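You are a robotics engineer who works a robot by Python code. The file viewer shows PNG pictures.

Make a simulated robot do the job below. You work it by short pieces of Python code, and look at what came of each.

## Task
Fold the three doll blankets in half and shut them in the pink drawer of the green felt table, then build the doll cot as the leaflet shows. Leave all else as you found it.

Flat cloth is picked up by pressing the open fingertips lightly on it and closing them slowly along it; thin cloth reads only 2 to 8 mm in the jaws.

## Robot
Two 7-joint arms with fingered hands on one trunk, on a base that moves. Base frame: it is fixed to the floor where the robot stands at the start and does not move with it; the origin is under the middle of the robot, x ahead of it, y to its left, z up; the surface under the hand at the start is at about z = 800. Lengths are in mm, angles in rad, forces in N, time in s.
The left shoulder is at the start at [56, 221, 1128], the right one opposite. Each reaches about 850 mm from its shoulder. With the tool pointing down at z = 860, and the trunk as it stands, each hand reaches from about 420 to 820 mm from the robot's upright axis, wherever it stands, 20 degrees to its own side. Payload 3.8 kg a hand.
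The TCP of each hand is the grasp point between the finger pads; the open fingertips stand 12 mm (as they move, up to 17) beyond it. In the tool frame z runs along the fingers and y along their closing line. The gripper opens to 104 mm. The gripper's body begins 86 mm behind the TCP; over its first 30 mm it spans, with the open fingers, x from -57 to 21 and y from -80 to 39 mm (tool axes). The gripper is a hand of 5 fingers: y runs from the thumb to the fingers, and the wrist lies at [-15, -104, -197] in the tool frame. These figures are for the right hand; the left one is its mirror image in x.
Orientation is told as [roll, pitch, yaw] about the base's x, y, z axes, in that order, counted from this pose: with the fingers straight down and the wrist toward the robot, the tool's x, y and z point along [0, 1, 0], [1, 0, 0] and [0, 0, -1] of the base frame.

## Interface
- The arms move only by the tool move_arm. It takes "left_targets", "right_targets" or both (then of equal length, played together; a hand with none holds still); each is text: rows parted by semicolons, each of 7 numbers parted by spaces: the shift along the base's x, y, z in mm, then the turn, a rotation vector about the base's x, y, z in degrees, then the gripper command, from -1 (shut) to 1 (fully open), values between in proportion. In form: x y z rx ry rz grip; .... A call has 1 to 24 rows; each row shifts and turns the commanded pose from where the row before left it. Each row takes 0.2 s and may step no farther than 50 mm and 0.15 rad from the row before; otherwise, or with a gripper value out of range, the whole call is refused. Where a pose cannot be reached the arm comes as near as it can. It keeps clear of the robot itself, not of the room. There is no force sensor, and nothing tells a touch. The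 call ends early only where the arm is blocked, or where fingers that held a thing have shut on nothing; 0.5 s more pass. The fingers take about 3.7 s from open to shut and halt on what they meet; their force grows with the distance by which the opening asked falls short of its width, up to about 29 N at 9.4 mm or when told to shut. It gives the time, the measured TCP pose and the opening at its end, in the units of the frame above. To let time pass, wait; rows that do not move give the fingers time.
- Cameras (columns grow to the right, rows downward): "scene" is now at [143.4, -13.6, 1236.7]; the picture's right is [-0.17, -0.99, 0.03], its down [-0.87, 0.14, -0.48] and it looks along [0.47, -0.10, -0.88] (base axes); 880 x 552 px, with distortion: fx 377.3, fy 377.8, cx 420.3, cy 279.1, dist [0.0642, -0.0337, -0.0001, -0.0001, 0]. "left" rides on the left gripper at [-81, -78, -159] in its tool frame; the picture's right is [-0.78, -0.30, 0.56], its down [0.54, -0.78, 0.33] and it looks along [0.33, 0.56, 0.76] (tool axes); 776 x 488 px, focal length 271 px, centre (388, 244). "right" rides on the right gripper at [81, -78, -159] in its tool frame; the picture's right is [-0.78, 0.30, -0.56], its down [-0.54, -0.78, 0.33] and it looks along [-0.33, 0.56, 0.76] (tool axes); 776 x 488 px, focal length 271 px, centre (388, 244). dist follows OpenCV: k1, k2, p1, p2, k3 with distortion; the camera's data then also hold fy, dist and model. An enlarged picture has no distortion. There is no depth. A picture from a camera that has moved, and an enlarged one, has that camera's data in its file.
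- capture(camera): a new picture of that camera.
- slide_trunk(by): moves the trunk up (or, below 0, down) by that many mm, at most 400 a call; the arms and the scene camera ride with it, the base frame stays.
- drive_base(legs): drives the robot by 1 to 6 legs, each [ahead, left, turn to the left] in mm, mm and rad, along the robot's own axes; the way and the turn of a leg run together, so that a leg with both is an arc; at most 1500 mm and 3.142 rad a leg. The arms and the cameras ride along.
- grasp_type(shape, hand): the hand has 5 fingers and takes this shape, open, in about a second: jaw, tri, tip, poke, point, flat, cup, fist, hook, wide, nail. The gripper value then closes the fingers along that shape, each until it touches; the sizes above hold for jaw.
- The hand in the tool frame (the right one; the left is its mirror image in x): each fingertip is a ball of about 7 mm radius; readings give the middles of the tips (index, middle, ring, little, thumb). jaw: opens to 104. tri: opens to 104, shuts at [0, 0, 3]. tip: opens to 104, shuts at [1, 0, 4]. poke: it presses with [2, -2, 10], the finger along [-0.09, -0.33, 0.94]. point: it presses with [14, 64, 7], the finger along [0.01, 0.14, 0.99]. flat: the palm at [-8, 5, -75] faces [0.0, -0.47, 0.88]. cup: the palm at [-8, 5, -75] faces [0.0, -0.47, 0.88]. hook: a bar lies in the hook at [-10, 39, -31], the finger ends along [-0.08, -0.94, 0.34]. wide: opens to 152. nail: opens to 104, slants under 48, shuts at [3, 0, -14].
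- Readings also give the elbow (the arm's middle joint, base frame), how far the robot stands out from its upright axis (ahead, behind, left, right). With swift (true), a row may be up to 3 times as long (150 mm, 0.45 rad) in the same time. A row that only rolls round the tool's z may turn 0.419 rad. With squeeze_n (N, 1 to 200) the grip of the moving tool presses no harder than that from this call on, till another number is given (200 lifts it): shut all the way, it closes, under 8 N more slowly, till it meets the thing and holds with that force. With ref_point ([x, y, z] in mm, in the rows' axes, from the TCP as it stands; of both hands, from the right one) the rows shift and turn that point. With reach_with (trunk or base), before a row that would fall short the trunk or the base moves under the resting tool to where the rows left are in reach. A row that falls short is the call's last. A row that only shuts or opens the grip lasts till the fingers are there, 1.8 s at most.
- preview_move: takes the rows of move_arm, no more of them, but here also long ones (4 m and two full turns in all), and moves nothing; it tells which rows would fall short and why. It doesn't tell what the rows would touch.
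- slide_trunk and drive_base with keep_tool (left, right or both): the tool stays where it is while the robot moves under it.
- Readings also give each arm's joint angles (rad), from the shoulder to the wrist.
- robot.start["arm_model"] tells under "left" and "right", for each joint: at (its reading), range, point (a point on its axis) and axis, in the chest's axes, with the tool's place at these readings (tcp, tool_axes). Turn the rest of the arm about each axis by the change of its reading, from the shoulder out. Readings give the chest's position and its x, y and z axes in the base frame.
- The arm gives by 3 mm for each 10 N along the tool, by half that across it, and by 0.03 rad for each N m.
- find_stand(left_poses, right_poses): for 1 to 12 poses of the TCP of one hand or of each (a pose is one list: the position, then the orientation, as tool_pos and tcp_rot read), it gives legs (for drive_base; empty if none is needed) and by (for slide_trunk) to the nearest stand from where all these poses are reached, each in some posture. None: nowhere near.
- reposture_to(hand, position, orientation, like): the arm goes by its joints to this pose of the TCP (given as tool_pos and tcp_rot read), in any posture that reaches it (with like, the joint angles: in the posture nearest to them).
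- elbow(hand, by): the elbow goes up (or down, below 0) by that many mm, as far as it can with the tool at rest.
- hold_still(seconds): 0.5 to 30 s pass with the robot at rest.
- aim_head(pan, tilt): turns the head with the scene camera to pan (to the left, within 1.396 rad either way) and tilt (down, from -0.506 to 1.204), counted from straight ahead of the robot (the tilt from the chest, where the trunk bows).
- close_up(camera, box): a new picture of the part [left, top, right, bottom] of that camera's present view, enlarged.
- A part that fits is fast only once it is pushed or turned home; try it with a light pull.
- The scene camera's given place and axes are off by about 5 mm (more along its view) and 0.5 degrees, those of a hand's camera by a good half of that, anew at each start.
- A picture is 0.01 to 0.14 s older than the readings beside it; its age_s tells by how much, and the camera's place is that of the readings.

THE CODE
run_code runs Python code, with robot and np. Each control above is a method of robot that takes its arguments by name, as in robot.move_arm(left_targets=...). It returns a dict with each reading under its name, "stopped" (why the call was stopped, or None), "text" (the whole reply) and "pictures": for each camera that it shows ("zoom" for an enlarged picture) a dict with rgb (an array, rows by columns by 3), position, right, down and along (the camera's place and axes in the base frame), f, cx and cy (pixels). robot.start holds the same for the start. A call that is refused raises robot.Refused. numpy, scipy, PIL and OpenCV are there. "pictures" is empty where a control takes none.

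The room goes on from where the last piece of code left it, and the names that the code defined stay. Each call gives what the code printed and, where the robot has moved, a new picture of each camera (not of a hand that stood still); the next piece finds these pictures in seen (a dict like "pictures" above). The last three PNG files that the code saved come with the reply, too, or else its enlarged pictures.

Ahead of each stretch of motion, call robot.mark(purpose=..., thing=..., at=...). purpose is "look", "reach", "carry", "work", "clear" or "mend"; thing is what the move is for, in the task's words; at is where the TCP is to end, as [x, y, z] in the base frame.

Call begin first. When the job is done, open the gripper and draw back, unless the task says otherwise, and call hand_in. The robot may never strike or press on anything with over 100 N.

Request:
begin()

```text
The code runs in /workdir/runs/start0.
time: 0.0
left_tool_pos: [572.4, 166.9, 891.9]
left_tcp_rot: [0.004, 0.007, 0.006]
left_gripper_width: 103.6
left_shape: jaw
left_fingertips: [[-6.3, 58.2, 3.3], [10.9, 58.5, 3.9], [28.4, 60.3, -0.4], [42.9, 56.3, -19.3], [0.6, -58.4, 2.1]]
left_joint angles: [0.705, 0.295, -0.318, 1.873, 0.243, -1.681, 0.386]
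left_elbow: [225.8, 296.9, 901.0]
right_tool_pos: [530.1, -271.0, 920.7]
right_tcp_rot: [0.011, 0.003, 0.0]
right_gripper_width: 103.6
right_shape: jaw
right_fingertips: [[6.8, 58.0, 3.4], [-10.8, 58.3, 4.3], [-27.7, 59.3, 0.0], [-43.0, 57.6, -19.1], [-0.2, -58.9, 1.9]]
right_joint angles: [0.799, 1.059, -0.517, 2.04, 0.88, -1.398, 0.672]
right_elbow: [170.1, -469.1, 1018.0]
trunk travel left (down, up): [-208.0, 248.0]
robot x, y, heading: [-0.0, -0.4, -0.002]
stands out: [650.0, 320.0, 360.0, 550.0]
chest position: [17.2, -0.0, 1134.5]
chest axes: [[0.9868, 0.0, -0.1619], [0.0, 1.0, 0.0], [0.1619, 0.0, 0.9868]]
head pan, tilt: [-0.171, 0.913]
at 0 s; pictures: scene, right, left
```

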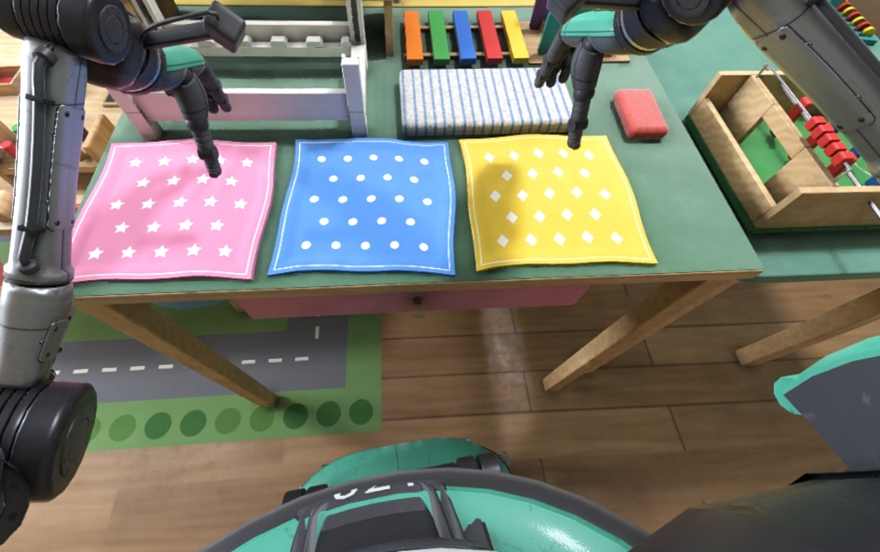

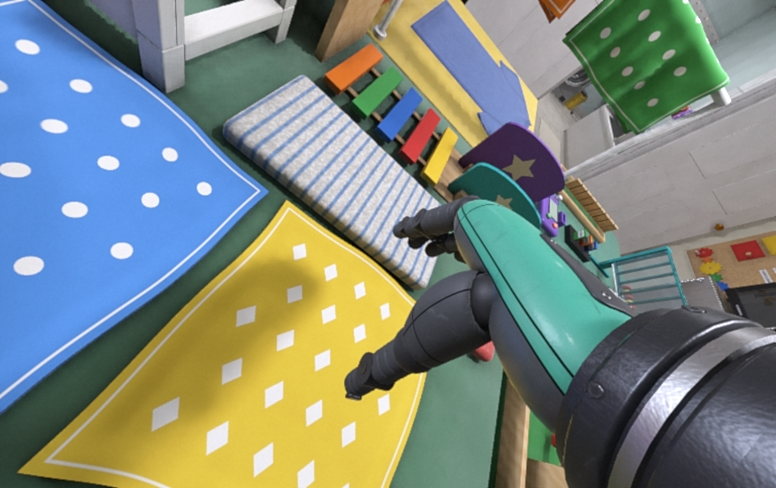

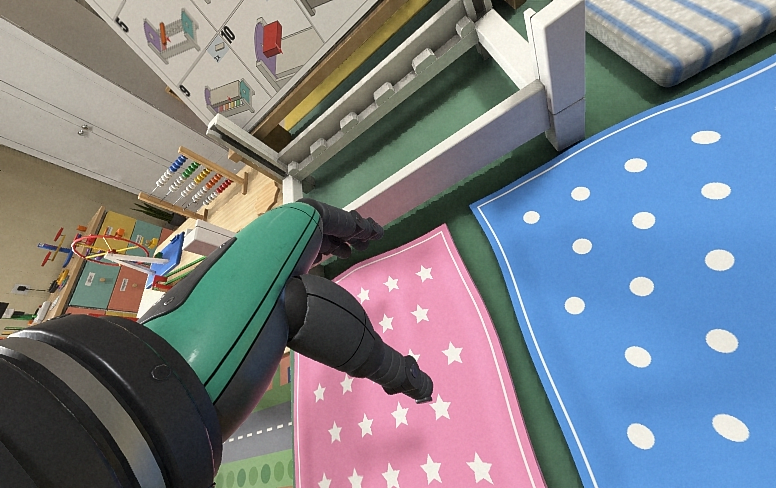

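```python
import json
s=robot.start
for k,v in s.items():
    if k not in('pictures','text'): print(k, v)
for c,p in s['pictures'].items():
    print(c,{k:(v if k!='rgb' else v.shape) for k,v in p.items()})
robot.mark(purpose="look",thing="leaflet and cot parts",at=[572,167,892])
r=robot.aim_head(pan=0.0,tilt=0.35)
print(r['text'])
```

```text
stopped None
time 0.0
left_tool_pos [572.4, 166.9, 891.9]
left_tcp_rot [0.004, 0.007, 0.006]
left_gripper_width 103.6
left_shape jaw
left_fingertips [[-6.3, 58.2, 3.3], [10.9, 58.5, 3.9], [28.4, 60.3, -0.4], [42.9, 56.3, -19.3], [0.6, -58.4, 2.1]]
left_joint angles [0.705, 0.295, -0.318, 1.873, 0.243, -1.681, 0.386]
left_elbow [225.8, 296.9, 901.0]
right_tool_pos [530.1, -271.0, 920.7]
right_tcp_rot [0.011, 0.003, 0.0]
right_gripper_width 103.6
right_shape jaw
right_fingertips [[6.8, 58.0, 3.4], [-10.8, 58.3, 4.3], [-27.7, 59.3, 0.0], [-43.0, 57.6, -19.1], [-0.2, -58.9, 1.9]]
right_joint angles [0.799, 1.059, -0.517, 2.04, 0.88, -1.398, 0.672]
right_elbow [170.1, -469.1, 1018.0]
trunk travel left (down, up) [-208.0, 248.0]
robot x, y, heading [-0.0, -0.4, -0.002]
stands out [650.0, 320.0, 360.0, 550.0]
chest position [17.2, -0.0, 1134.5]
chest axes [[0.9868, 0.0, -0.1619], [0.0, 1.0, 0.0], [0.1619, 0.0, 0.9868]]
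head pan, tilt [-0.171, 0.913]
arm_model {'left': {'at': [0.70459, 0.29566, -0.31835, 1.87204, 0.24312, -1.6811, 0.38485], 'range': [[-1.15192, 2.96706], [-0.40143, 2.56563], [-2.56563, 2.56563], [0.03491, 2.51327], [-2.86234, 2.86234], [-2.00713, 2.00713], [-3.00197, 3.00197]], 'point': [[39.7, 152.1, 0.2], [39.7, 221.2, 0.2], [94.0, 246.7, -63.6], [243.8, 297.4, -196.4], [327.3, 263.9, -134.8], [453.0, 180.8, 29.6], [492.5, 181.2, -8.6]], 'axis': [[0.0, -1.0, 0.0], [0.7617, 0.0, 0.6479], [-0.6198, -0.2913, 0.7287], [-0.0592, -0.9085, -0.4136], [-0.5634, 0.3724, -0.7375], [-0.2558, -0.9274, -0.2729], [-0.7188, -0.0064, 0.6952]], 'slides': [False, False, False, False, False, False, False], 'tcp': [586.9, 167.2, -149.0], 'tool_axes': [[-0.0057, 1.0, 0.0033], [0.9878, 0.0051, 0.1556], [0.1556, 0.0041, -0.9878]]}, 'right': {'at': [0.79919, 1.05959, -0.51697, 2.04081, 0.8793, -1.39766, 0.67195], 'range': [[-1.15192, 2.96706], [-0.40143, 2.56563], [-2.56563, 2.56563], [0.03491, 2.51327], [-2.86234, 2.86234], [-2.00713, 2.00713], [-3.00197, 3.00197]], 'point': [[39.7, -152.0, 0.2], [39.7, -221.0, 0.2], [70.4, -297.5, -29.6], [169.2, -468.6, -89.8], [259.6, -424.3, -48.0], [406.1, -288.1, 50.6], [445.8, -287.6, 12.5]], 'axis': [[0.0, -1.0, 0.0], [-0.697, 0.0, -0.717], [0.3508, -0.8722, -0.341], [-0.1991, -0.4253, 0.8829], [0.6569, 0.6106, 0.4423], [0.4332, -0.7858, 0.4415], [0.7211, 0.0083, -0.6928]], 'slides': [False, False, False, False, False, False, False], 'tcp': [540.6, -271.1, -127.4], 'tool_axes': [[-0.0024, 1.0, 0.0095], [0.9873, 0.0009, 0.1589], [0.1589, 0.0097, -0.9873]]}}
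scene {'position': array([ 143.4,  -13.6, 1236.7]), 'right': array([-0.1687, -0.9853,  0.0276]), 'down': array([-0.8683,  0.1353, -0.4773]), 'along': array([ 0.4665, -0.1045, -0.8783]), 'f': 377.3, 'cx': 420.3, 'cy': 279.1, 'fy': 377.8, 'dist': array([ 0.0642, -0.0337, -0.0001, -0.0001,  0.    ]), 'model': 'radial', 'age_s': 0.085, 'rgb': (552, 880, 3)}
right {'position': array([ 451.9, -191.8, 1081.7]), 'right': array([ 0.2988, -0.7817,  0.5475]), 'down': array([-0.777 , -0.5323, -0.336 ]), 'along': array([ 0.5541, -0.3251, -0.7663]), 'f': 271.2, 'cx': 388.0, 'cy': 244.0, 'age_s': 0.084, 'rgb': (488, 776, 3)}
left {'position': array([ 496.5,   85. , 1051.1]), 'right': array([-0.2951, -0.7749, -0.559 ]), 'down': array([-0.7819,  0.532 , -0.3247]), 'along': array([ 0.549 ,  0.3413, -0.763 ]), 'f': 271.2, 'cx': 388.0, 'cy': 244.0, 'age_s': 0.072, 'rgb': (488, 776, 3)}
time: 1.4
left_tool_pos: [572.4, 166.9, 892.0]
left_tcp_rot: [0.004, 0.007, 0.006]
left_gripper_width: 103.6
left_shape: jaw
left_fingertips: [[-6.3, 58.2, 3.3], [10.9, 58.5, 3.9], [28.4, 60.3, -0.4], [42.9, 56.3, -19.3], [0.6, -58.4, 2.1]]
left_joint angles: [0.705, 0.295, -0.318, 1.873, 0.243, -1.681, 0.386]
left_elbow: [225.8, 296.9, 901.0]
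right_tool_pos: [530.1, -271.1, 920.7]
right_tcp_rot: [0.011, 0.003, 0.0]
right_gripper_width: 103.6
right_shape: jaw
right_fingertips: [[6.8, 58.0, 3.4], [-10.8, 58.3, 4.3], [-27.7, 59.3, 0.0], [-43.0, 57.6, -19.1], [-0.2, -58.9, 1.9]]
right_joint angles: [0.799, 1.059, -0.517, 2.04, 0.88, -1.398, 0.672]
right_elbow: [170.1, -469.1, 1018.0]
trunk travel left (down, up): [-208.0, 248.0]
robot x, y, heading: [-0.0, -0.4, -0.002]
stands out: [650.0, 320.0, 360.0, 550.0]
chest position: [17.2, -0.0, 1134.5]
chest axes: [[0.9868, 0.0, -0.1619], [0.0, 1.0, 0.0], [0.1619, 0.0, 0.9868]]
head pan, tilt: [0.0, 0.351]
at 1 s; pictures: scene
```

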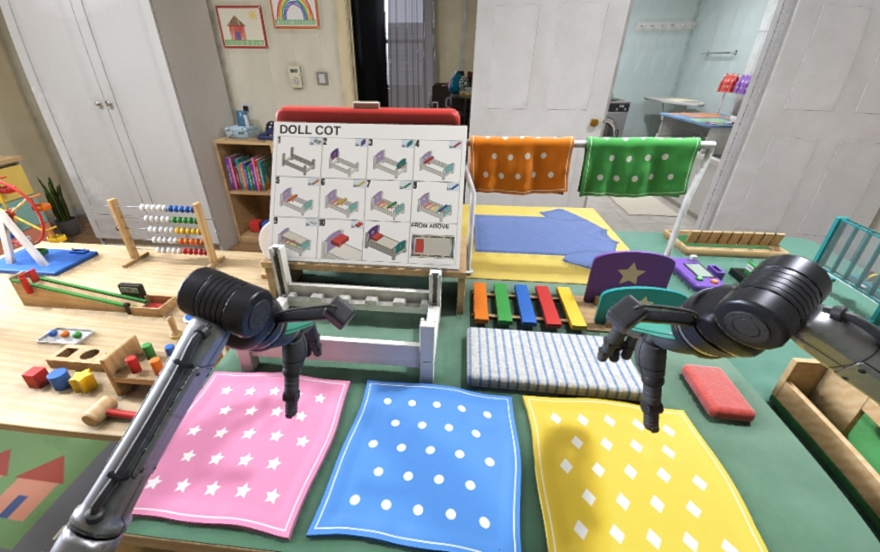

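```python
from PIL import Image
def save(p,name,scale=1):
    im=Image.fromarray(p['rgb'] if isinstance(p,dict) else p)
    if scale!=1: im=im.resize((int(im.width*scale),int(im.height*scale)),Image.LANCZOS)
    im.save(name)
S0=robot.start['pictures']; S1=seen['scene']
Z={}
def zoom(cam,box,name):
    r=robot.close_up(camera=cam,box=box)
    p=r['pictures']['zoom']; Z[name]=p
    save(p,name+'.png'); return p
p=zoom('scene',[265,115,475,275],'leaf'); print(p['rgb'].shape)
zoom('scene',[270,132,370,200],'leaf1')
zoom('scene',[365,132,465,200],'leaf2')
```

```text
(548, 880, 3)
at 1 s; pictures: leaf.png, leaf1.png, leaf2.png
```

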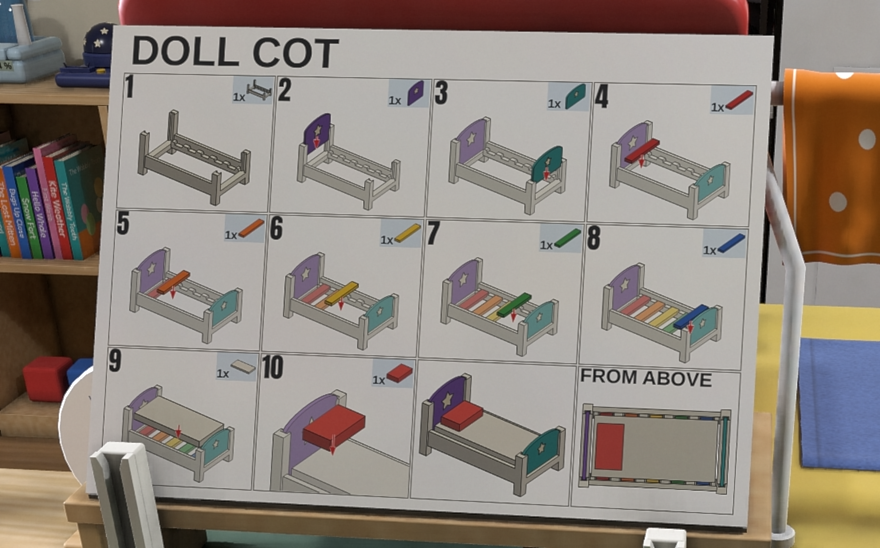

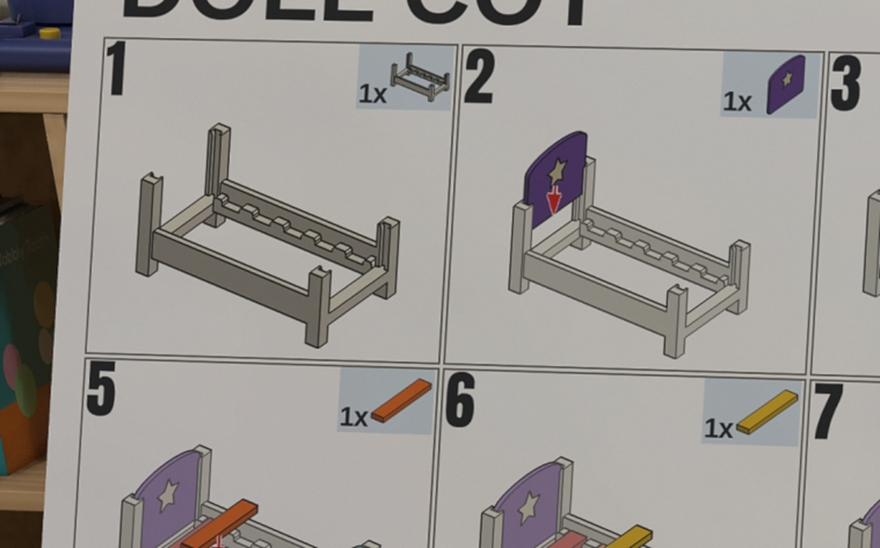

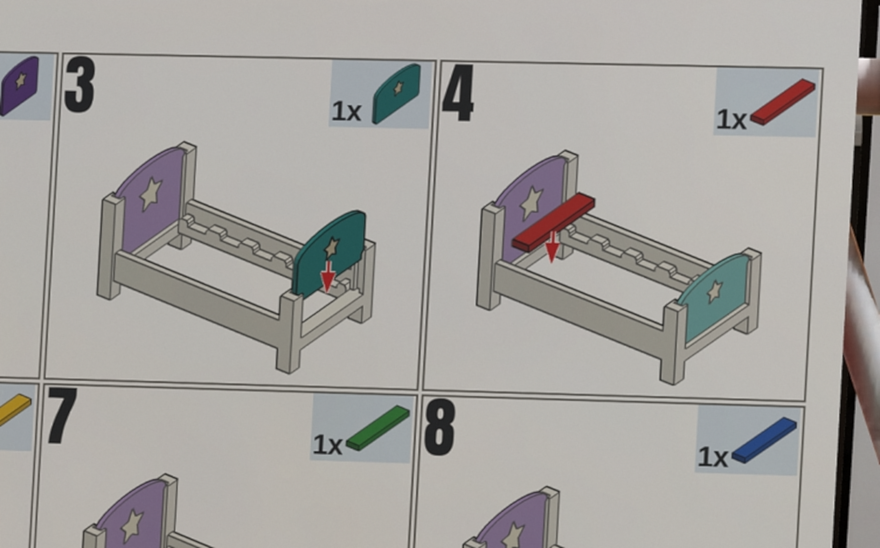

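```python
zoom('scene',[270,195,370,268],'leaf3')
zoom('scene',[362,195,462,268],'leaf4')
zoom('scene',[230,235,460,395],'frame')
```

```text
at 1 s; pictures: leaf3.png, leaf4.png, frame.png
```

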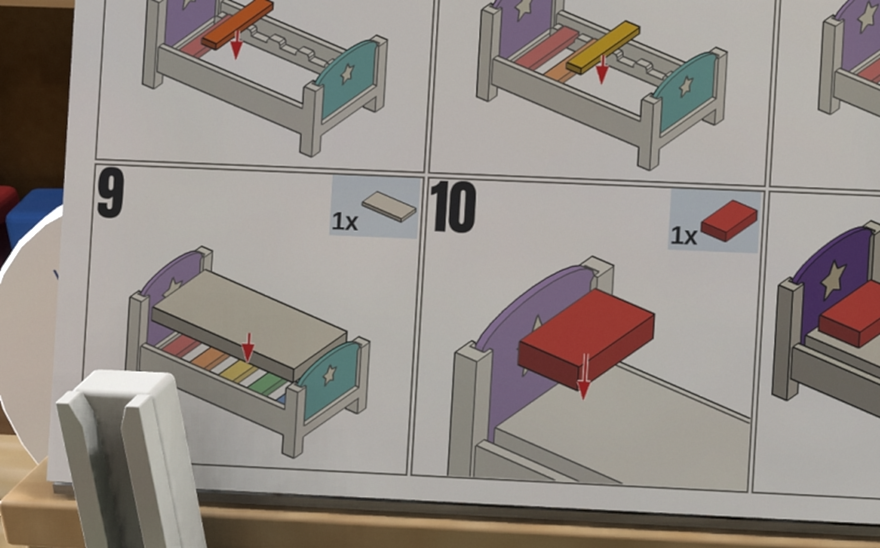

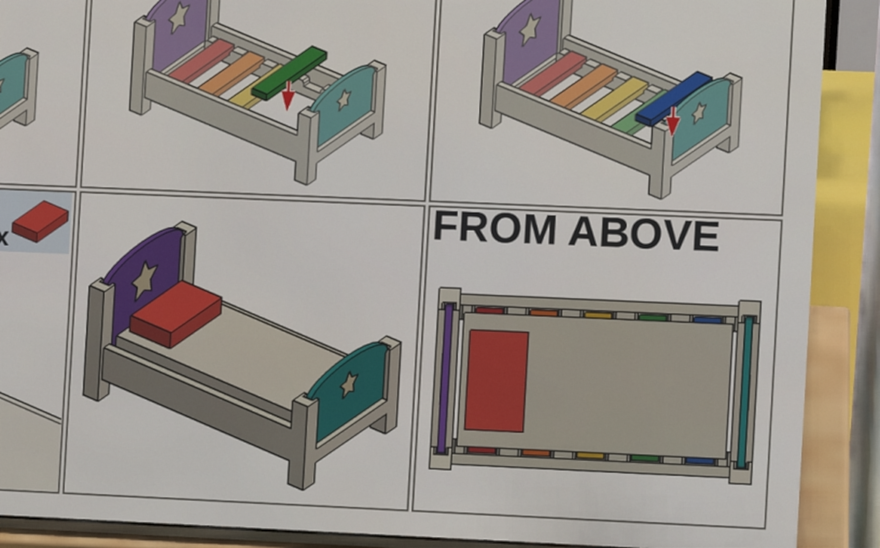

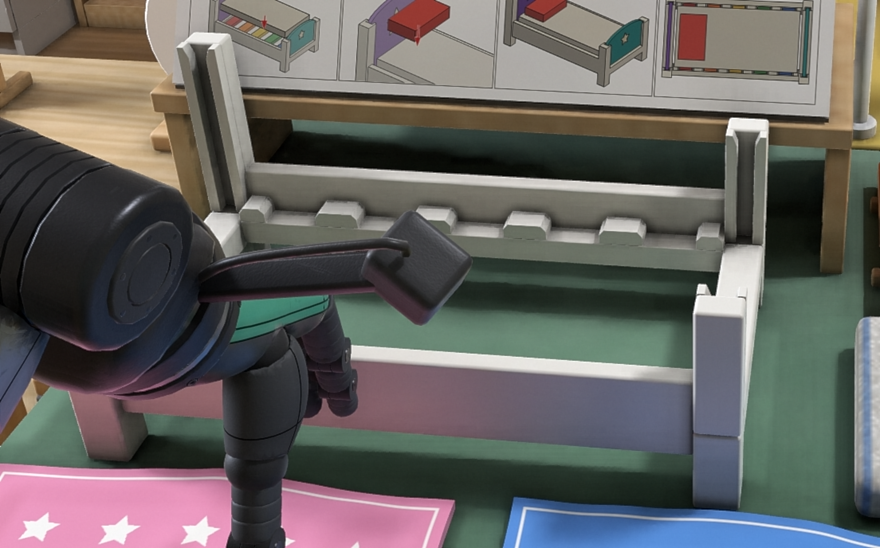

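```python
zoom('scene',[455,240,695,400],'parts')
zoom('scene',[570,235,720,345],'boards')
zoom('scene',[600,320,800,450],'pillow')
```

```text
at 1 s; pictures: parts.png, boards.png, pillow.png
```

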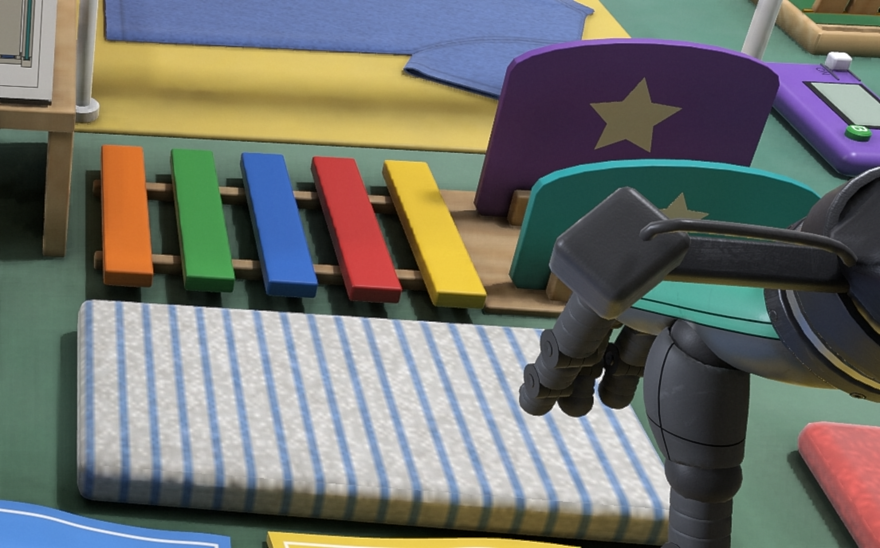

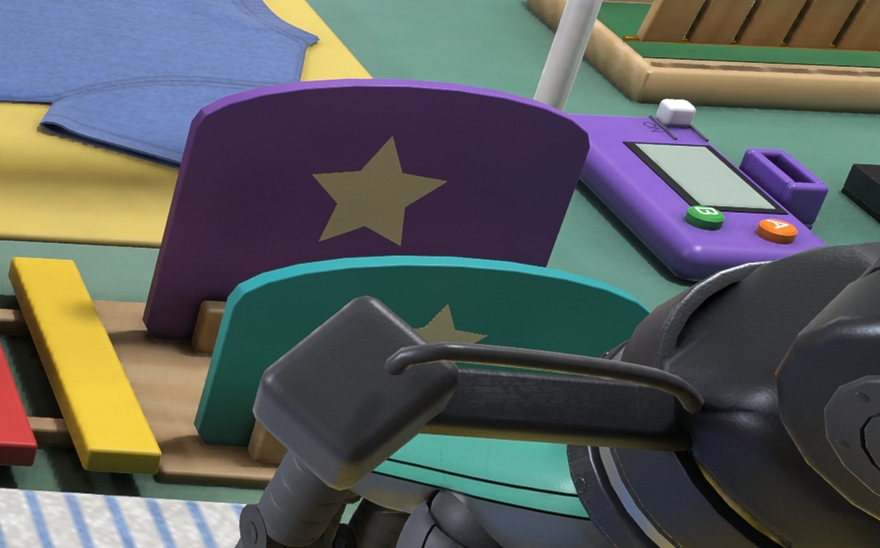

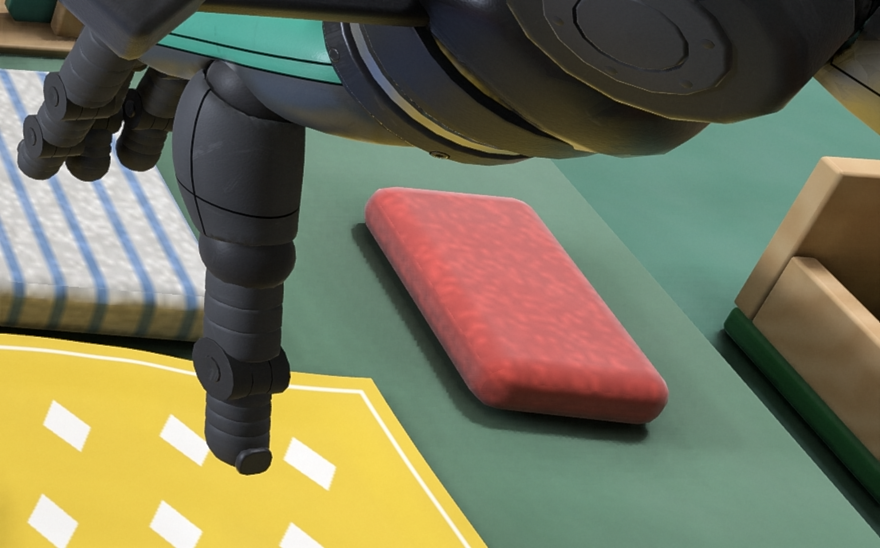

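```python
import cv2
from scipy.spatial.transform import Rotation as Rot
np.set_printoptions(precision=1,suppress=True,linewidth=160)
def ray(p,u,v):
    fx=p['f'];fy=p.get('fy',fx)
    if 'dist' in p and p['dist'] is not None:
        K=np.array([[fx,0,p['cx']],[0,fy,p['cy']],[0,0,1.]])
        x,y=cv2.undistortPointsIter(np.array([[[u,v]]],float),K,np.array(p['dist'],float),None,None,(3,50,1e-9))[0,0]
    else: x=(u-p['cx'])/fx;y=(v-p['cy'])/fy
    d=x*np.array(p['right'])+y*np.array(p['down'])+np.array(p['along'])
    return np.array(p['position'],float),d/np.linalg.norm(d)
def hit(p,u,v,z,ax=2):
    o,d=ray(p,u,v);return o+d*(z-o[ax])/d[ax]
def proj(p,P):
    P=np.atleast_2d(np.array(P,float))
    q=P-np.array(p['position']);x=q@p['right'];y=q@p['down'];z=q@p['along']
    x=x/z;y=y/z
    if 'dist' in p and p['dist'] is not None:
        k1,k2,p1,p2,k3=p['dist'];r2=x*x+y*y;f=1+k1*r2+k2*r2*r2+k3*r2**3
        x,y=x*f+2*p1*x*y+p2*(r2+2*x*x),y*f+p1*(r2+2*y*y)+2*p2*x*y
    return np.squeeze(np.c_[p['f']*x+p['cx'],p.get('fy',p['f'])*y+p['cy']])
def tri(*obs):
    A=np.zeros((3,3));b=np.zeros(3);R=[]
    for p,u,v in obs:
        o,d=ray(p,u,v);M=np.eye(3)-np.outer(d,d);A+=M;b+=M@o;R.append((o,M))
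    X=np.linalg.solve(A,b)
    return X,np.array([np.linalg.norm(M@(X-o)) for o,M in R])
def crop(p,box,name,sc=4):
    im=Image.fromarray(p['rgb']).crop(box);im=im.resize((im.width*sc,im.height*sc),Image.BICUBIC);im.save(name)
print({k:v for k,v in S1.items() if k!='rgb'})
print({k:v for k,v in Z['frame'].items() if k!='rgb'})
s,R0,L0=S0['scene'],S0['right'],S0['left']
print('yellow far left',tri((s,459,140),(R0,287,200),(S1,523,396)))
print('blue far right',tri((s,448,142),(R0,268,192),(S1,513,396)))
print('blue far left',tri((s,296,140),(L0,470,205),(S1,367,381)))
print('pink far right',tri((s,277,142),(L0,445,223),(S1,350,381)))
print('yellow near left',tri((s,476,271),(R0,18,472)))
print('blue dot',tri((s,424,161),(R0,204,188),(S1,491,415)))
print('blue dot',tri((s,321,159),(L0,531,217),(S1,388,400)))
```

```text
{'position': array([ 173.5,   -0.2, 1284. ]), 'right': array([-0., -1.,  0.]), 'down': array([-0.5,  0. , -0.9]), 'along': array([ 0.9, -0. , -0.5]), 'f': 377.3, 'cx': 420.3, 'cy': 279.1, 'fy': 377.8, 'dist': array([ 0.1, -0. , -0. , -0. ,  0. ]), 'model': 'radial', 'age_s': 0.092}
{'position': array([ 173.5,   -0.2, 1284. ]), 'right': array([-0., -1.,  0.]), 'down': array([-0.5,  0. , -0.9]), 'along': array([ 0.9, -0. , -0.5]), 'f': 1300.9, 'cx': 695.1, 'cy': 151.6, 'age_s': 0.092}
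yellow far left (array([ 633.5, -174.9,  792.4]), array([3.1, 1.6, 4.8]))
blue far right (array([ 624.6, -154.5,  799.9]), array([3.9, 2. , 5.8]))
blue far left (array([662.8,  92.2, 797.2]), array([3.9, 2.5, 4.7]))
pink far right (array([659.7, 122.1, 799.8]), array([4.9, 3.9, 5.1]))
yellow near left (array([ 374.1, -143.4,  801.1]), array([2.8, 2.8]))
blue dot (array([ 586.7, -109.3,  801.4]), array([4. , 0.5, 4.5]))
blue dot (array([614. ,  53.3, 800.8]), array([4.3, 3.2, 6.3]))
at 1 s; pictures: none, as the robot has not moved
```

```python
from PIL import ImageDraw
np.set_printoptions(precision=3,suppress=True,linewidth=160)
def topmap(p,z,xr,yr,name,sc=1.0,grid=50):
    xs=np.arange(xr[1],xr[0],-1/sc);ys=np.arange(yr[1],yr[0],-1/sc)
    X,Y=np.meshgrid(xs,ys,indexing='ij')
    P=np.c_[X.ravel(),Y.ravel(),np.full(X.size,z)]
    uv=proj(p,P).astype(np.float32)
    behind=((P-p['position'])@p['along'])<=1
    uv[behind]=-10
    im=cv2.remap(p['rgb'],uv[:,0].reshape(X.shape),uv[:,1].reshape(X.shape),cv2.INTER_CUBIC)
    im=Image.fromarray(im);d=ImageDraw.Draw(im,'RGBA')
    if grid:
      for x in range(int(np.ceil(xr[0]/grid)*grid),int(xr[1]),grid):
        r=(xr[1]-x)*sc;d.line([(0,r),(im.width,r)],fill=(255,255,255,70));d.text((2,r-11),str(x),fill=(255,0,0,255))
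      for y in range(int(np.ceil(yr[0]/grid)*grid),int(yr[1]),grid):
        c=(yr[1]-y)*sc;d.line([(c,0),(c,im.height)],fill=(255,255,255,70));d.text((c+2,2),str(y),fill=(255,0,0,255))
    im.save(name);return im
topmap(s,798,(250,950),(-650,500),'m0.png',1.1)
topmap(S1,798,(250,1050),(-650,500),'m1.png',1.1)
crop(s,(200,250,640,350),'dr.png',3)
```

```text
at 1 s; pictures: m0.png, m1.png, dr.png
```

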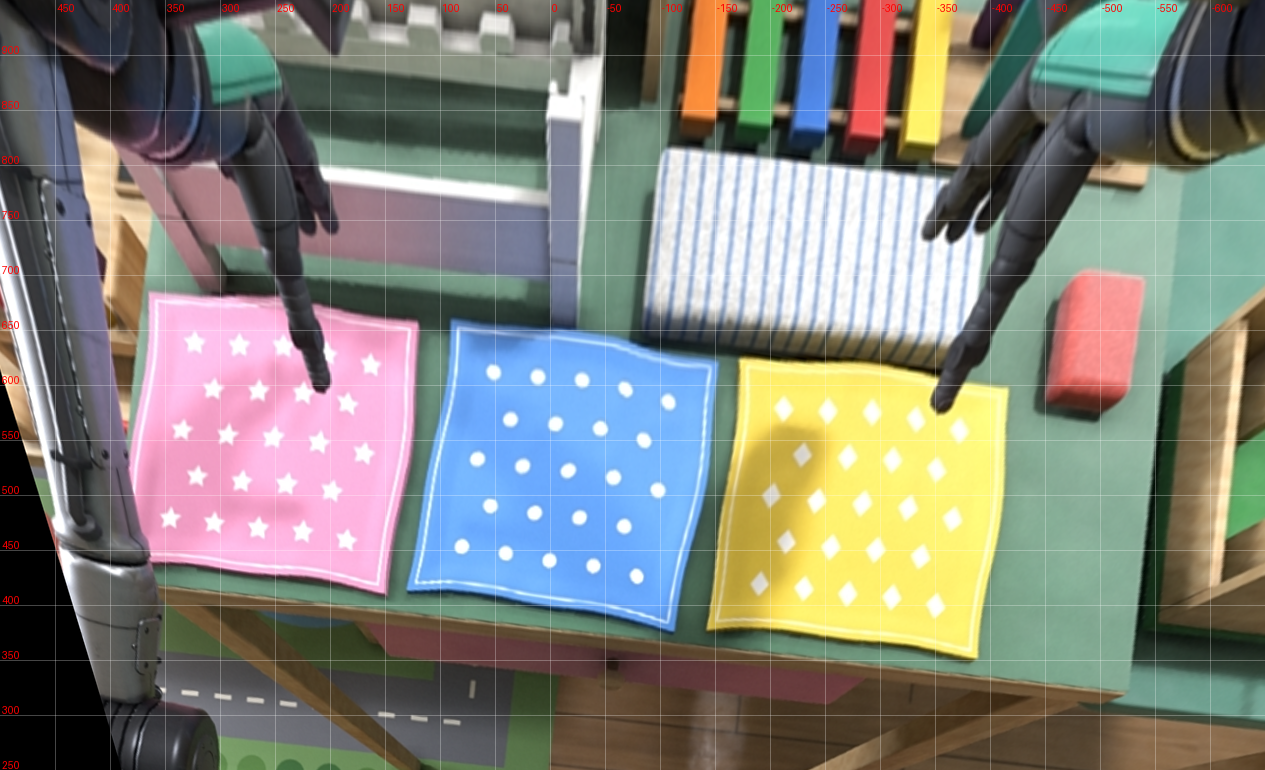

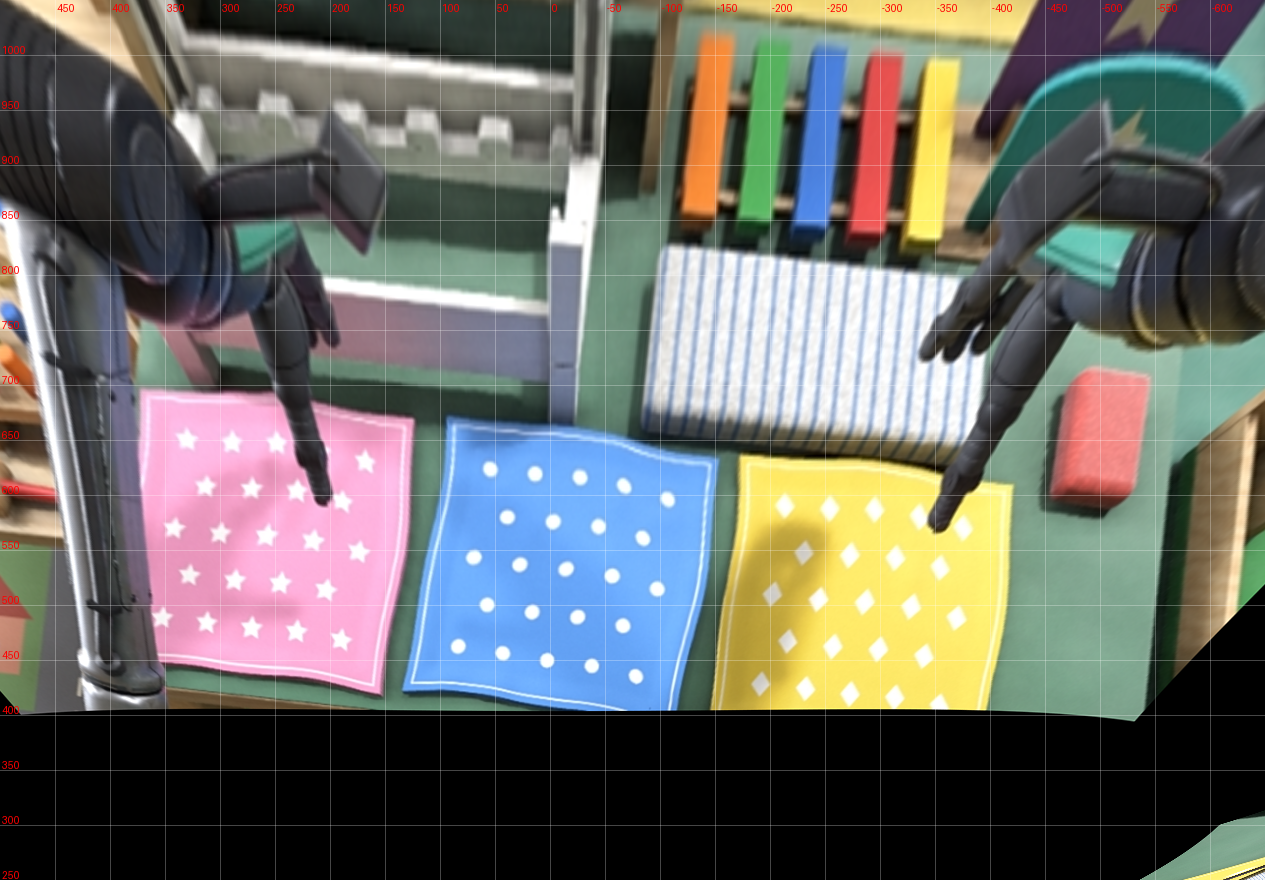

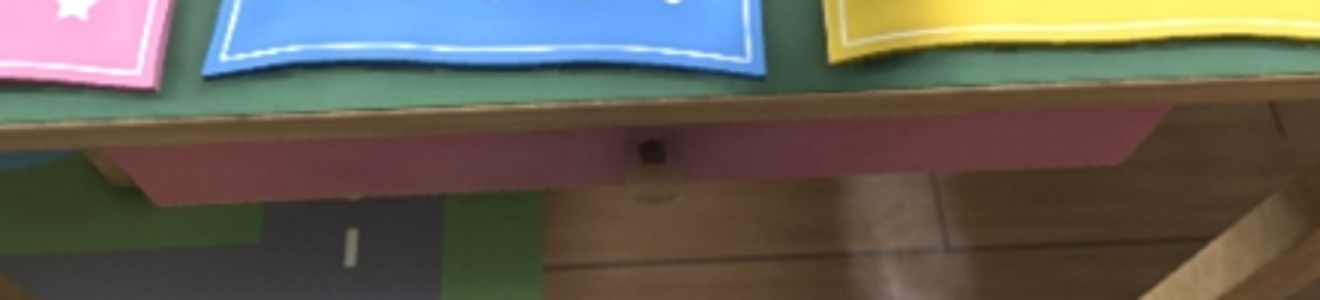

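```python
from scipy import ndimage as ndi
from scipy.optimize import least_squares
def rect(p,z,xr,yr,sc):
    xs=np.arange(xr[1],xr[0],-1/sc);ys=np.arange(yr[1],yr[0],-1/sc)
    X,Y=np.meshgrid(xs,ys,indexing='ij')
    P=np.c_[X.ravel(),Y.ravel(),np.full(X.size,z)]
    uv=proj(p,P).astype(np.float32)
    q=(P-p['position']);c=(q@p['along'])/np.linalg.norm(q,axis=1)
    uv[c<0.45]=-10
    return cv2.remap(p['rgb'],uv[:,0].reshape(X.shape),uv[:,1].reshape(X.shape),cv2.INTER_CUBIC),X,Y
def dots(p,z=800,xr=(380,690),yr=(-420,390)):
    im,X,Y=rect(p,z,xr,yr,2)
    g=im.min(2).astype(np.float32)
    bg=cv2.medianBlur(im.min(2),71).astype(np.float32)
    mx=ndi.maximum_filter(g,21)
    m=(g>(bg+mx)/2)&(mx-bg>35)
    lab,n=ndi.label(m);out=[]
    for i,sl in enumerate(ndi.find_objects(lab)):
        mm=lab[sl]==i+1;a=mm.sum()/4
        h,w=mm.shape
        if 90<a<330 and 20<h<52 and 20<w<52:
            x=X[sl][mm].mean();y=Y[sl][mm].mean()
            col=im[sl][mm].mean(0)
            if col.min()>140: out.append((x,y,a))
    return np.array(out)
pics={'S0':s,'S1':S1,'R0':R0,'L0':L0}
D={k:dots(p) for k,p in pics.items()}
for k in D: print(k,len(D[k]))
ref=D['S0']
for k in ['S1','R0','L0']:
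    print(k)
    for d in D[k]:
        j=np.argmin(np.linalg.norm(ref[:,:2]-d[:2],axis=1))
        if np.linalg.norm(ref[j,:2]-d[:2])<20 and j%4==0: print(j,ref[j,:2].round(0),(d[:2]-ref[j,:2]).round(1))
topmap(R0,800,(250,950),(-650,500),'m0.png',1.1)
topmap(L0,800,(250,950),(-650,500),'m1.png',1.1)
```

```text
S0 76
S1 77
R0 41
L0 31
S1
4 [ 656. -263.] [10.4 -1.4]
8 [634. 282.] [12.1  6.7]
12 [610.  51.] [12.2  3.2]
16 [593. 264.] [11.5  6.4]
20 [ 583. -107.] [11.8  0.6]
24 [ 567. -331.] [11.7 -3. ]
28 [557. 333.] [10.9  7.2]
32 [546. 210.] [11.1  5.4]
36 [ 533. -269.] [11.1 -2. ]
40 [525.  25.] [10.7  2.6]
44 [511. 279.] [10.4  6.3]
48 [ 498. -200.] [10.6 -0.9]
52 [489.  54.] [10.2  3. ]
56 [478. -26.] [9.9 1.7]
60 [465. 224.] [9.7 5.6]
64 [ 449. -294.] [ 9.9 -2.5]
68 [439.   1.] [9.5 2.2]
72 [ 414. -230.] [ 9.2 -1.5]
R0
4 [ 656. -263.] [-3.9 -0.2]
4 [ 656. -263.] [ -7.  -17.5]
12 [610.  51.] [4.9 5.3]
20 [ 583. -107.] [ 3.7 -1.9]
24 [ 567. -331.] [ 3.1 -7.8]
36 [ 533. -269.] [ 2.5 -6.8]
48 [ 498. -200.] [ 1.1 -5.2]
64 [ 449. -294.] [ 0.4 -7.9]
72 [ 414. -230.] [-1.3 -6.4]
L0
12 [610.  51.] [2.3 4.3]
28 [557. 333.] [ 0.4 12.5]
40 [525.  25.] [0.3 3.5]
44 [511. 279.] [-0.9 10.5]
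52 [489.  54.] [-0.5  4. ]
60 [465. 224.] [-2.   8.5]
at 1 s; pictures: m0.png, m1.png
```

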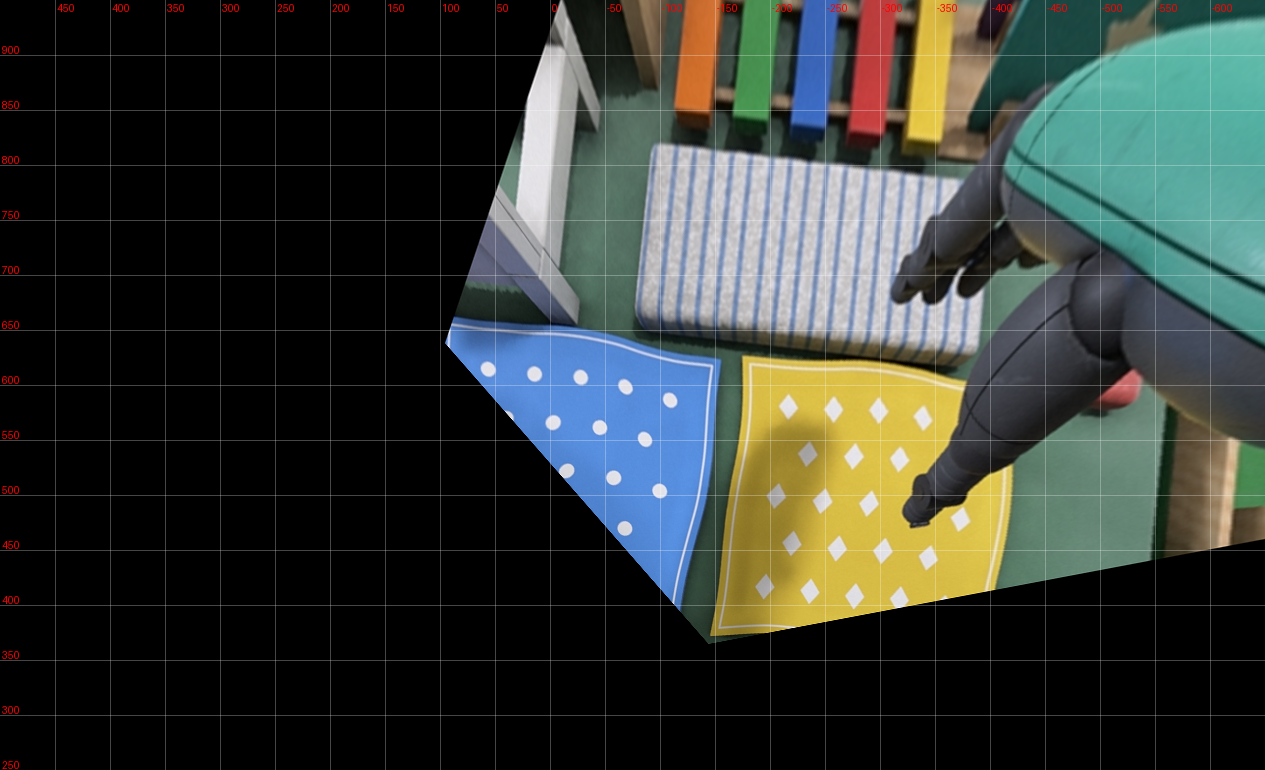

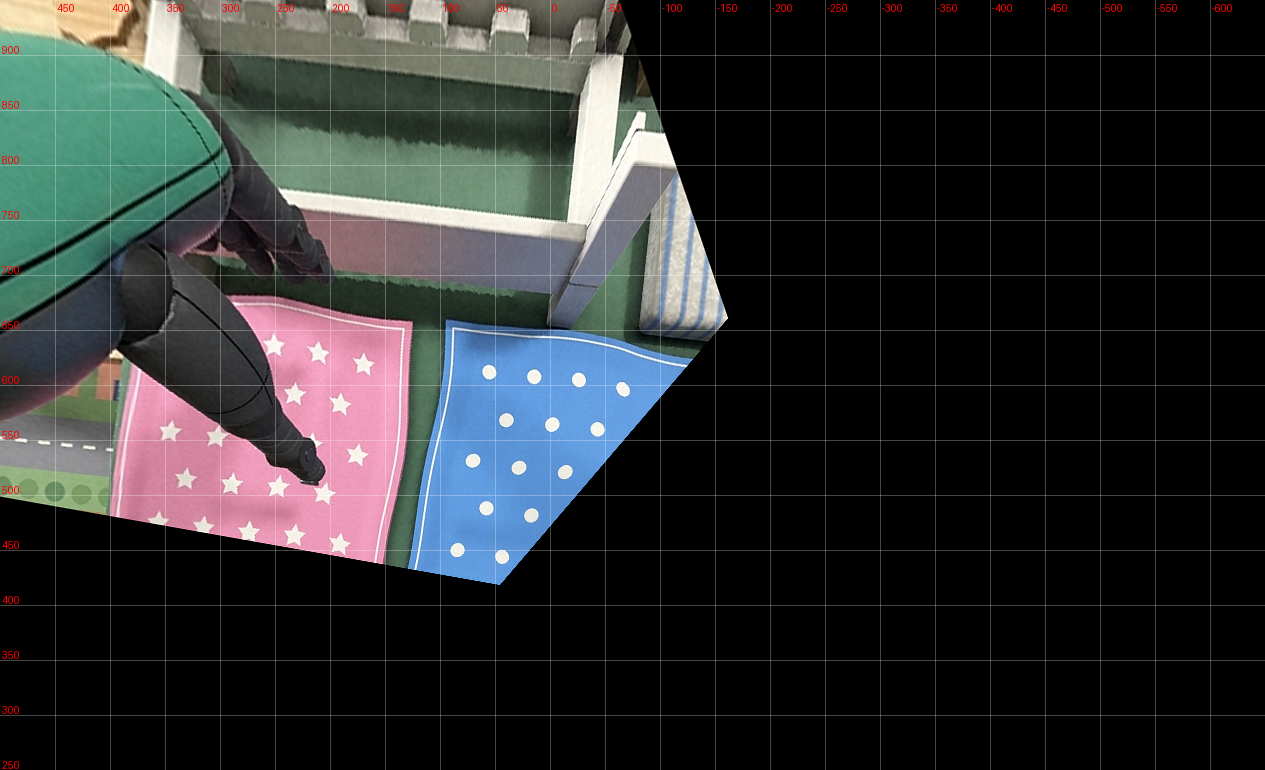

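```python
B0=np.array([[0,1,0],[1,0,0],[0,0,-1.]]).T
def toolR(rpy): return Rot.from_euler('xyz',rpy).as_matrix()@B0
def tips(r,h):
    return np.array(r[h+'_tool_pos'])+np.array(r[h+'_fingertips'])@toolR(r[h+'_tcp_rot']).T
def camR(p):
    M=np.c_[p['right'],p['down'],p['along']];U,_,Vt=np.linalg.svd(M);return U@Vt
def corr(p,e,w=None):
    R=camR(p);q=dict(p);pos=np.array(p['position'])+R@e[:3];R=R@Rot.from_rotvec(np.radians(e[3:6])).as_matrix()
    if w is not None:
        pos=pos+w[:3];R=Rot.from_rotvec(np.radians(w[3:6])).as_matrix()@R
    q['position']=pos;q['right'],q['down'],q['along']=R.T;return q
obs=[];ref=D['S0']
off={'S0':(0,0),'S1':(11,2),'R0':(2,-4),'L0':(0,7)}
for k in pics:
    for d in D[k]:
        dd=np.linalg.norm(ref[:,:2]+off[k]-d[:2],axis=1);j=np.argmin(dd)
        if dd[j]<10: obs.append((k,j,proj(pics[k],[d[0],d[1],800])))
from collections import Counter
cnt=Counter(j for k,j,_ in obs)
good=[j for j in cnt if cnt[j]>=2 and ref[j,0]<660-0.11*(300-ref[j,1])]
obs=[o for o in obs if o[1] in good];idx={j:i for i,j in enumerate(good)}
print(len(good),len(obs))
def unpack(x): return x[:6],x[6:12],x[12:18],x[18],x[19:].reshape(-1,3)
def res(x):
    es,er,el,zt,P=unpack(x)
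    C={'S0':corr(s,es),'S1':corr(S1,es),'R0':corr(R0,er),'L0':corr(L0,el)}
    out=[]
    for k in C:
        oo=[o for o in obs if o[0]==k]
        out.append(((proj(C[k],P[[idx[o[1]] for o in oo]])-np.array([o[2] for o in oo]))/0.3).ravel())
    out+= [es/[4,4,7,.5,.5,.5],er/[3.5,3.5,4.5,.45,.45,.45],el/[3.5,3.5,4.5,.45,.45,.45],(P[:,2]-zt)/1.5]
    return np.concatenate(out)
x0=np.r_[np.zeros(18),800,np.c_[ref[good,:2],np.full(len(good),800)].ravel()]
sol=least_squares(res,x0,loss='soft_l1')
es,er,el,zt,P=unpack(sol.x);print(es,er,el,zt,np.sqrt(np.mean(sol.fun**2)),P[:,2].std())
cov=np.linalg.inv(sol.jac.T@sol.jac);print(np.sqrt(np.diag(cov))[:19])
def overlay(p,pts,name,box=None,sc=1,rad=None,lines=None):
    im=Image.fromarray(p['rgb']);o=np.zeros(2)
    if box: im=im.crop(box);o=np.array(box[:2])
    im=im.resize((int(im.width*sc),int(im.height*sc)),Image.BICUBIC);d=ImageDraw.Draw(im)
    f=lambda P:(proj(p,P)-o+0.5)*sc-0.5
    for P_ in pts:
        u,v=f(P_);r_=3 if rad is None else rad*p['f']/((np.array(P_)-p['position'])@p['along'])*sc
        d.ellipse([u-r_,v-r_,u+r_,v+r_],outline=(255,0,0))
    for L in (lines or []):
        d.line([tuple(f(q)) for q in L],fill=(255,0,0))
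    if name: im.save(name)
    return im
def hcat(ims,name):
    W=sum(i.width for i in ims);H=max(i.height for i in ims);o=Image.new('RGB',(W,H));x=0
    for i in ims:o.paste(i,(x,0));x+=i.width
    o.save(name)
za=zoom('scene',[250,330,350,430],'za');zb=zoom('scene',[580,330,690,440],'zb')
hcat([overlay(corr(za,es),tips(r,'left'),None,box=(200,0,700,548),rad=7),overlay(corr(zb,es),tips(r,'right'),None,box=(150,0,700,548),rad=7)],'a.png')
hcat([overlay(corr(L0,el),tips(r,'left'),None,box=(300,180,460,420),sc=3,rad=7),overlay(corr(R0,er),tips(r,'right'),None,box=(320,180,480,420),sc=3,rad=7)],'b.png')
```

```text
69 199
[  2.127   2.024 -14.319   0.003   0.065  -0.02 ] [-2.523 -1.419 -0.531 -0.421  0.596 -0.207] [ 0.112 -2.191  0.064  0.128  0.454 -0.051] 799.7825632553787 0.3486644627250472 0.4050176902683424
[2.501 0.787 0.698 0.161 0.048 0.032 2.722 1.84  2.997 0.211 0.212 0.066 1.877 2.337 3.275 0.167 0.169 0.113 3.673]
at 1 s; pictures: zb.png, a.png, b.png
```

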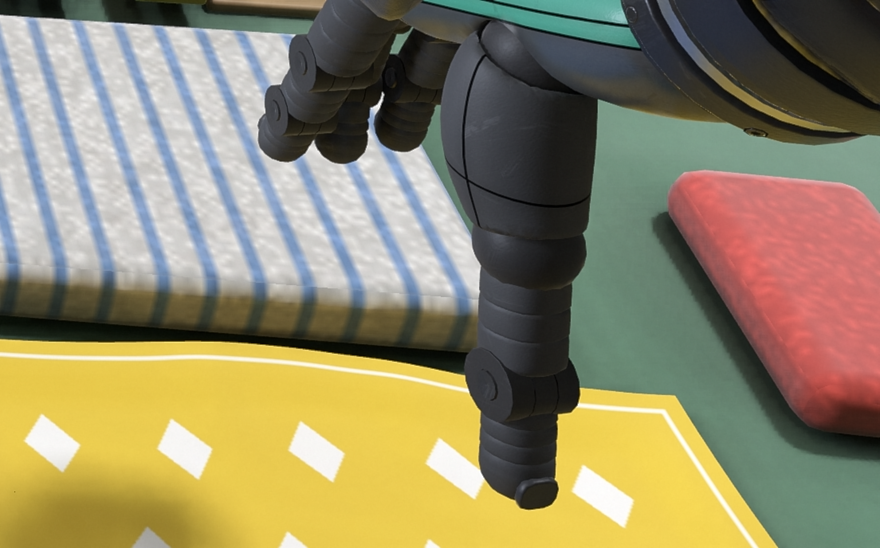

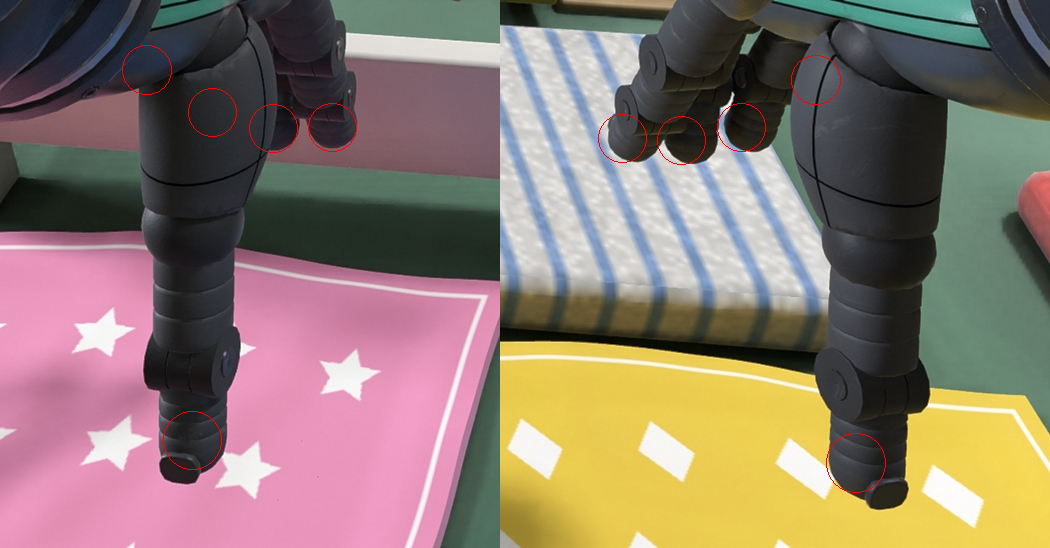

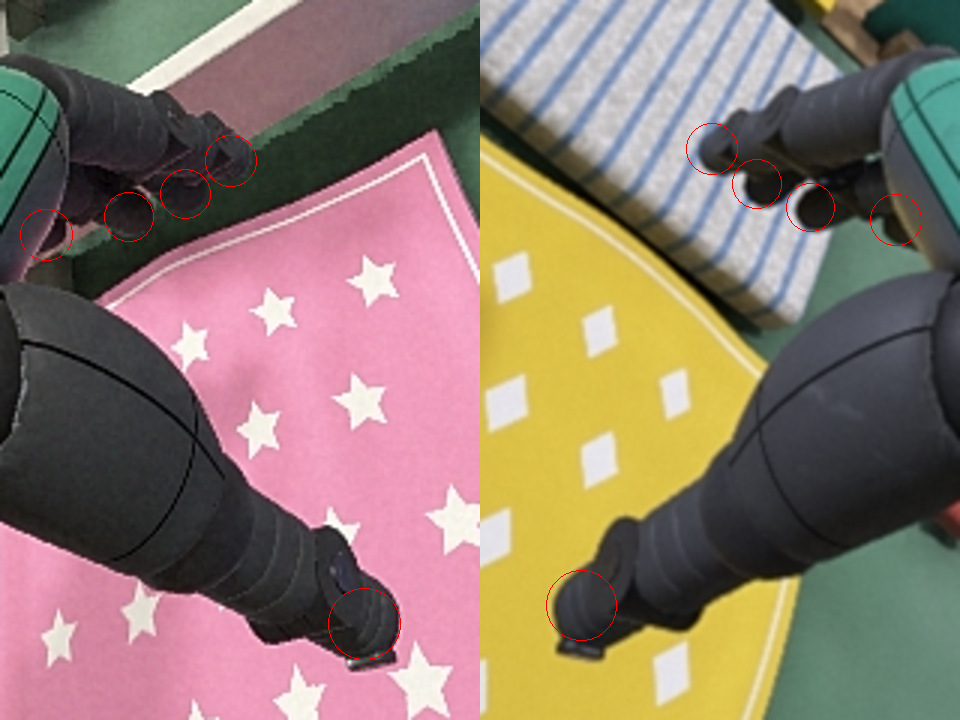

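```python
E={'scene':es.copy(),'right':er.copy(),'left':el.copy()}
def C(p,cam='scene'): return corr(p,E[cam])
c0=C(s);c1=C(S1)
a=hit(c0,200+0/3,250+124/3,797);b=hit(c0,200+1320/3,250+74/3,797);c=hit(c0,761,269,797)
print(a,b,c,np.degrees(np.arctan2(a[0]-c[0],a[1]-c[1])))
TH=-np.arctan2(a[0]-c[0],a[1]-c[1])
U=np.array([np.cos(TH),np.sin(TH),0]);V=np.array([-np.sin(TH),np.cos(TH),0]);ZZ=np.array([0,0,1.])
T=np.c_[U,V,ZZ]
def tb(P): return np.array(P)@T      # base->table axes
def bs(P): return np.array(P,float)@T.T
print('edge',tb(a),tb(b),tb(c))
for n,pts in {'pink':[(112,143),(277,142),(253,280)],'blue':[(296,140),(448,142),(455,275),(268,275)],'yellow':[(459,140),(606,135),(658,263),(476,271)]}.items():
    print(n,[tb(hit(c0,u,v,800)).round(0) for u,v in pts])
def hitu(p,u,v,uu,ax=0):
    o,d=ray(p,u,v);o=tb(o);d=tb(d);return o+d*(uu-o[ax])/d[ax]
for uu in (375,385,395):
    print(uu,'bottomL',hitu(c0,200+157/3,250+205/3,uu),'bottomR',hitu(c0,200+1122/3,250+162/3,uu),'stem',hitu(c0,200+652/3,250+148/3,uu))
print('floor leg',tb(hit(c0,547,390,0)),tb(hit(c0,272,408,0)))
print('base front',hit(c0,400,439,300),hit(c0,400,439,700),hit(c0,400,468,1100))
crop(s,(380,280,460,330),'a.png',10)
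def tmap(p,z,ur,vr,name,sc=1.0,grid=50):
    q=dict(p)
    for k in('position','right','down','along'): q[k]=tb(p[k])
    return topmap(q,z,ur,vr,name,sc,grid)
tmap(c0,800,(330,700),(-400,480),'m0.png',1.5)
```

```text
[400.291 216.197 797.   ] [ 334.727 -367.681  797.   ] [ 317.503 -536.624  797.   ] 6.275645980995516
edge [374.26  258.658 797.   ] [ 372.913 -328.888  797.   ] [ 374.26  -498.701  797.   ]
pink [array([642., 443., 800.]), array([642., 191., 800.]), array([386., 194., 800.])]
blue [array([646., 162., 800.]), array([636., -89., 800.]), array([382., -74., 800.]), array([393., 175., 800.])]
yellow [array([ 640., -108.,  800.]), array([ 642., -359.,  800.]), array([ 388., -358.,  800.]), array([ 387., -104.,  800.])]
375 bottomL [375.    227.464 700.901] bottomR [ 375.    -275.666  701.515] stem [375.    -23.767 742.795]
385 bottomL [385.    236.918 678.06 ] bottomR [ 385.    -287.204  678.699] stem [385.    -24.795 721.701]
395 bottomL [395.    246.372 655.218] bottomR [ 395.    -298.742  655.883] stem [395.    -25.823 700.608]
floor leg [ 383.484 -462.659    0.   ] [376.942 411.92    0.   ]
base front [232.617 -10.966 300.   ] [191.278 -12.214 700.   ] [ 140.858  -12.167 1100.   ]
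at 1 s; pictures: a.png, m0.png
```

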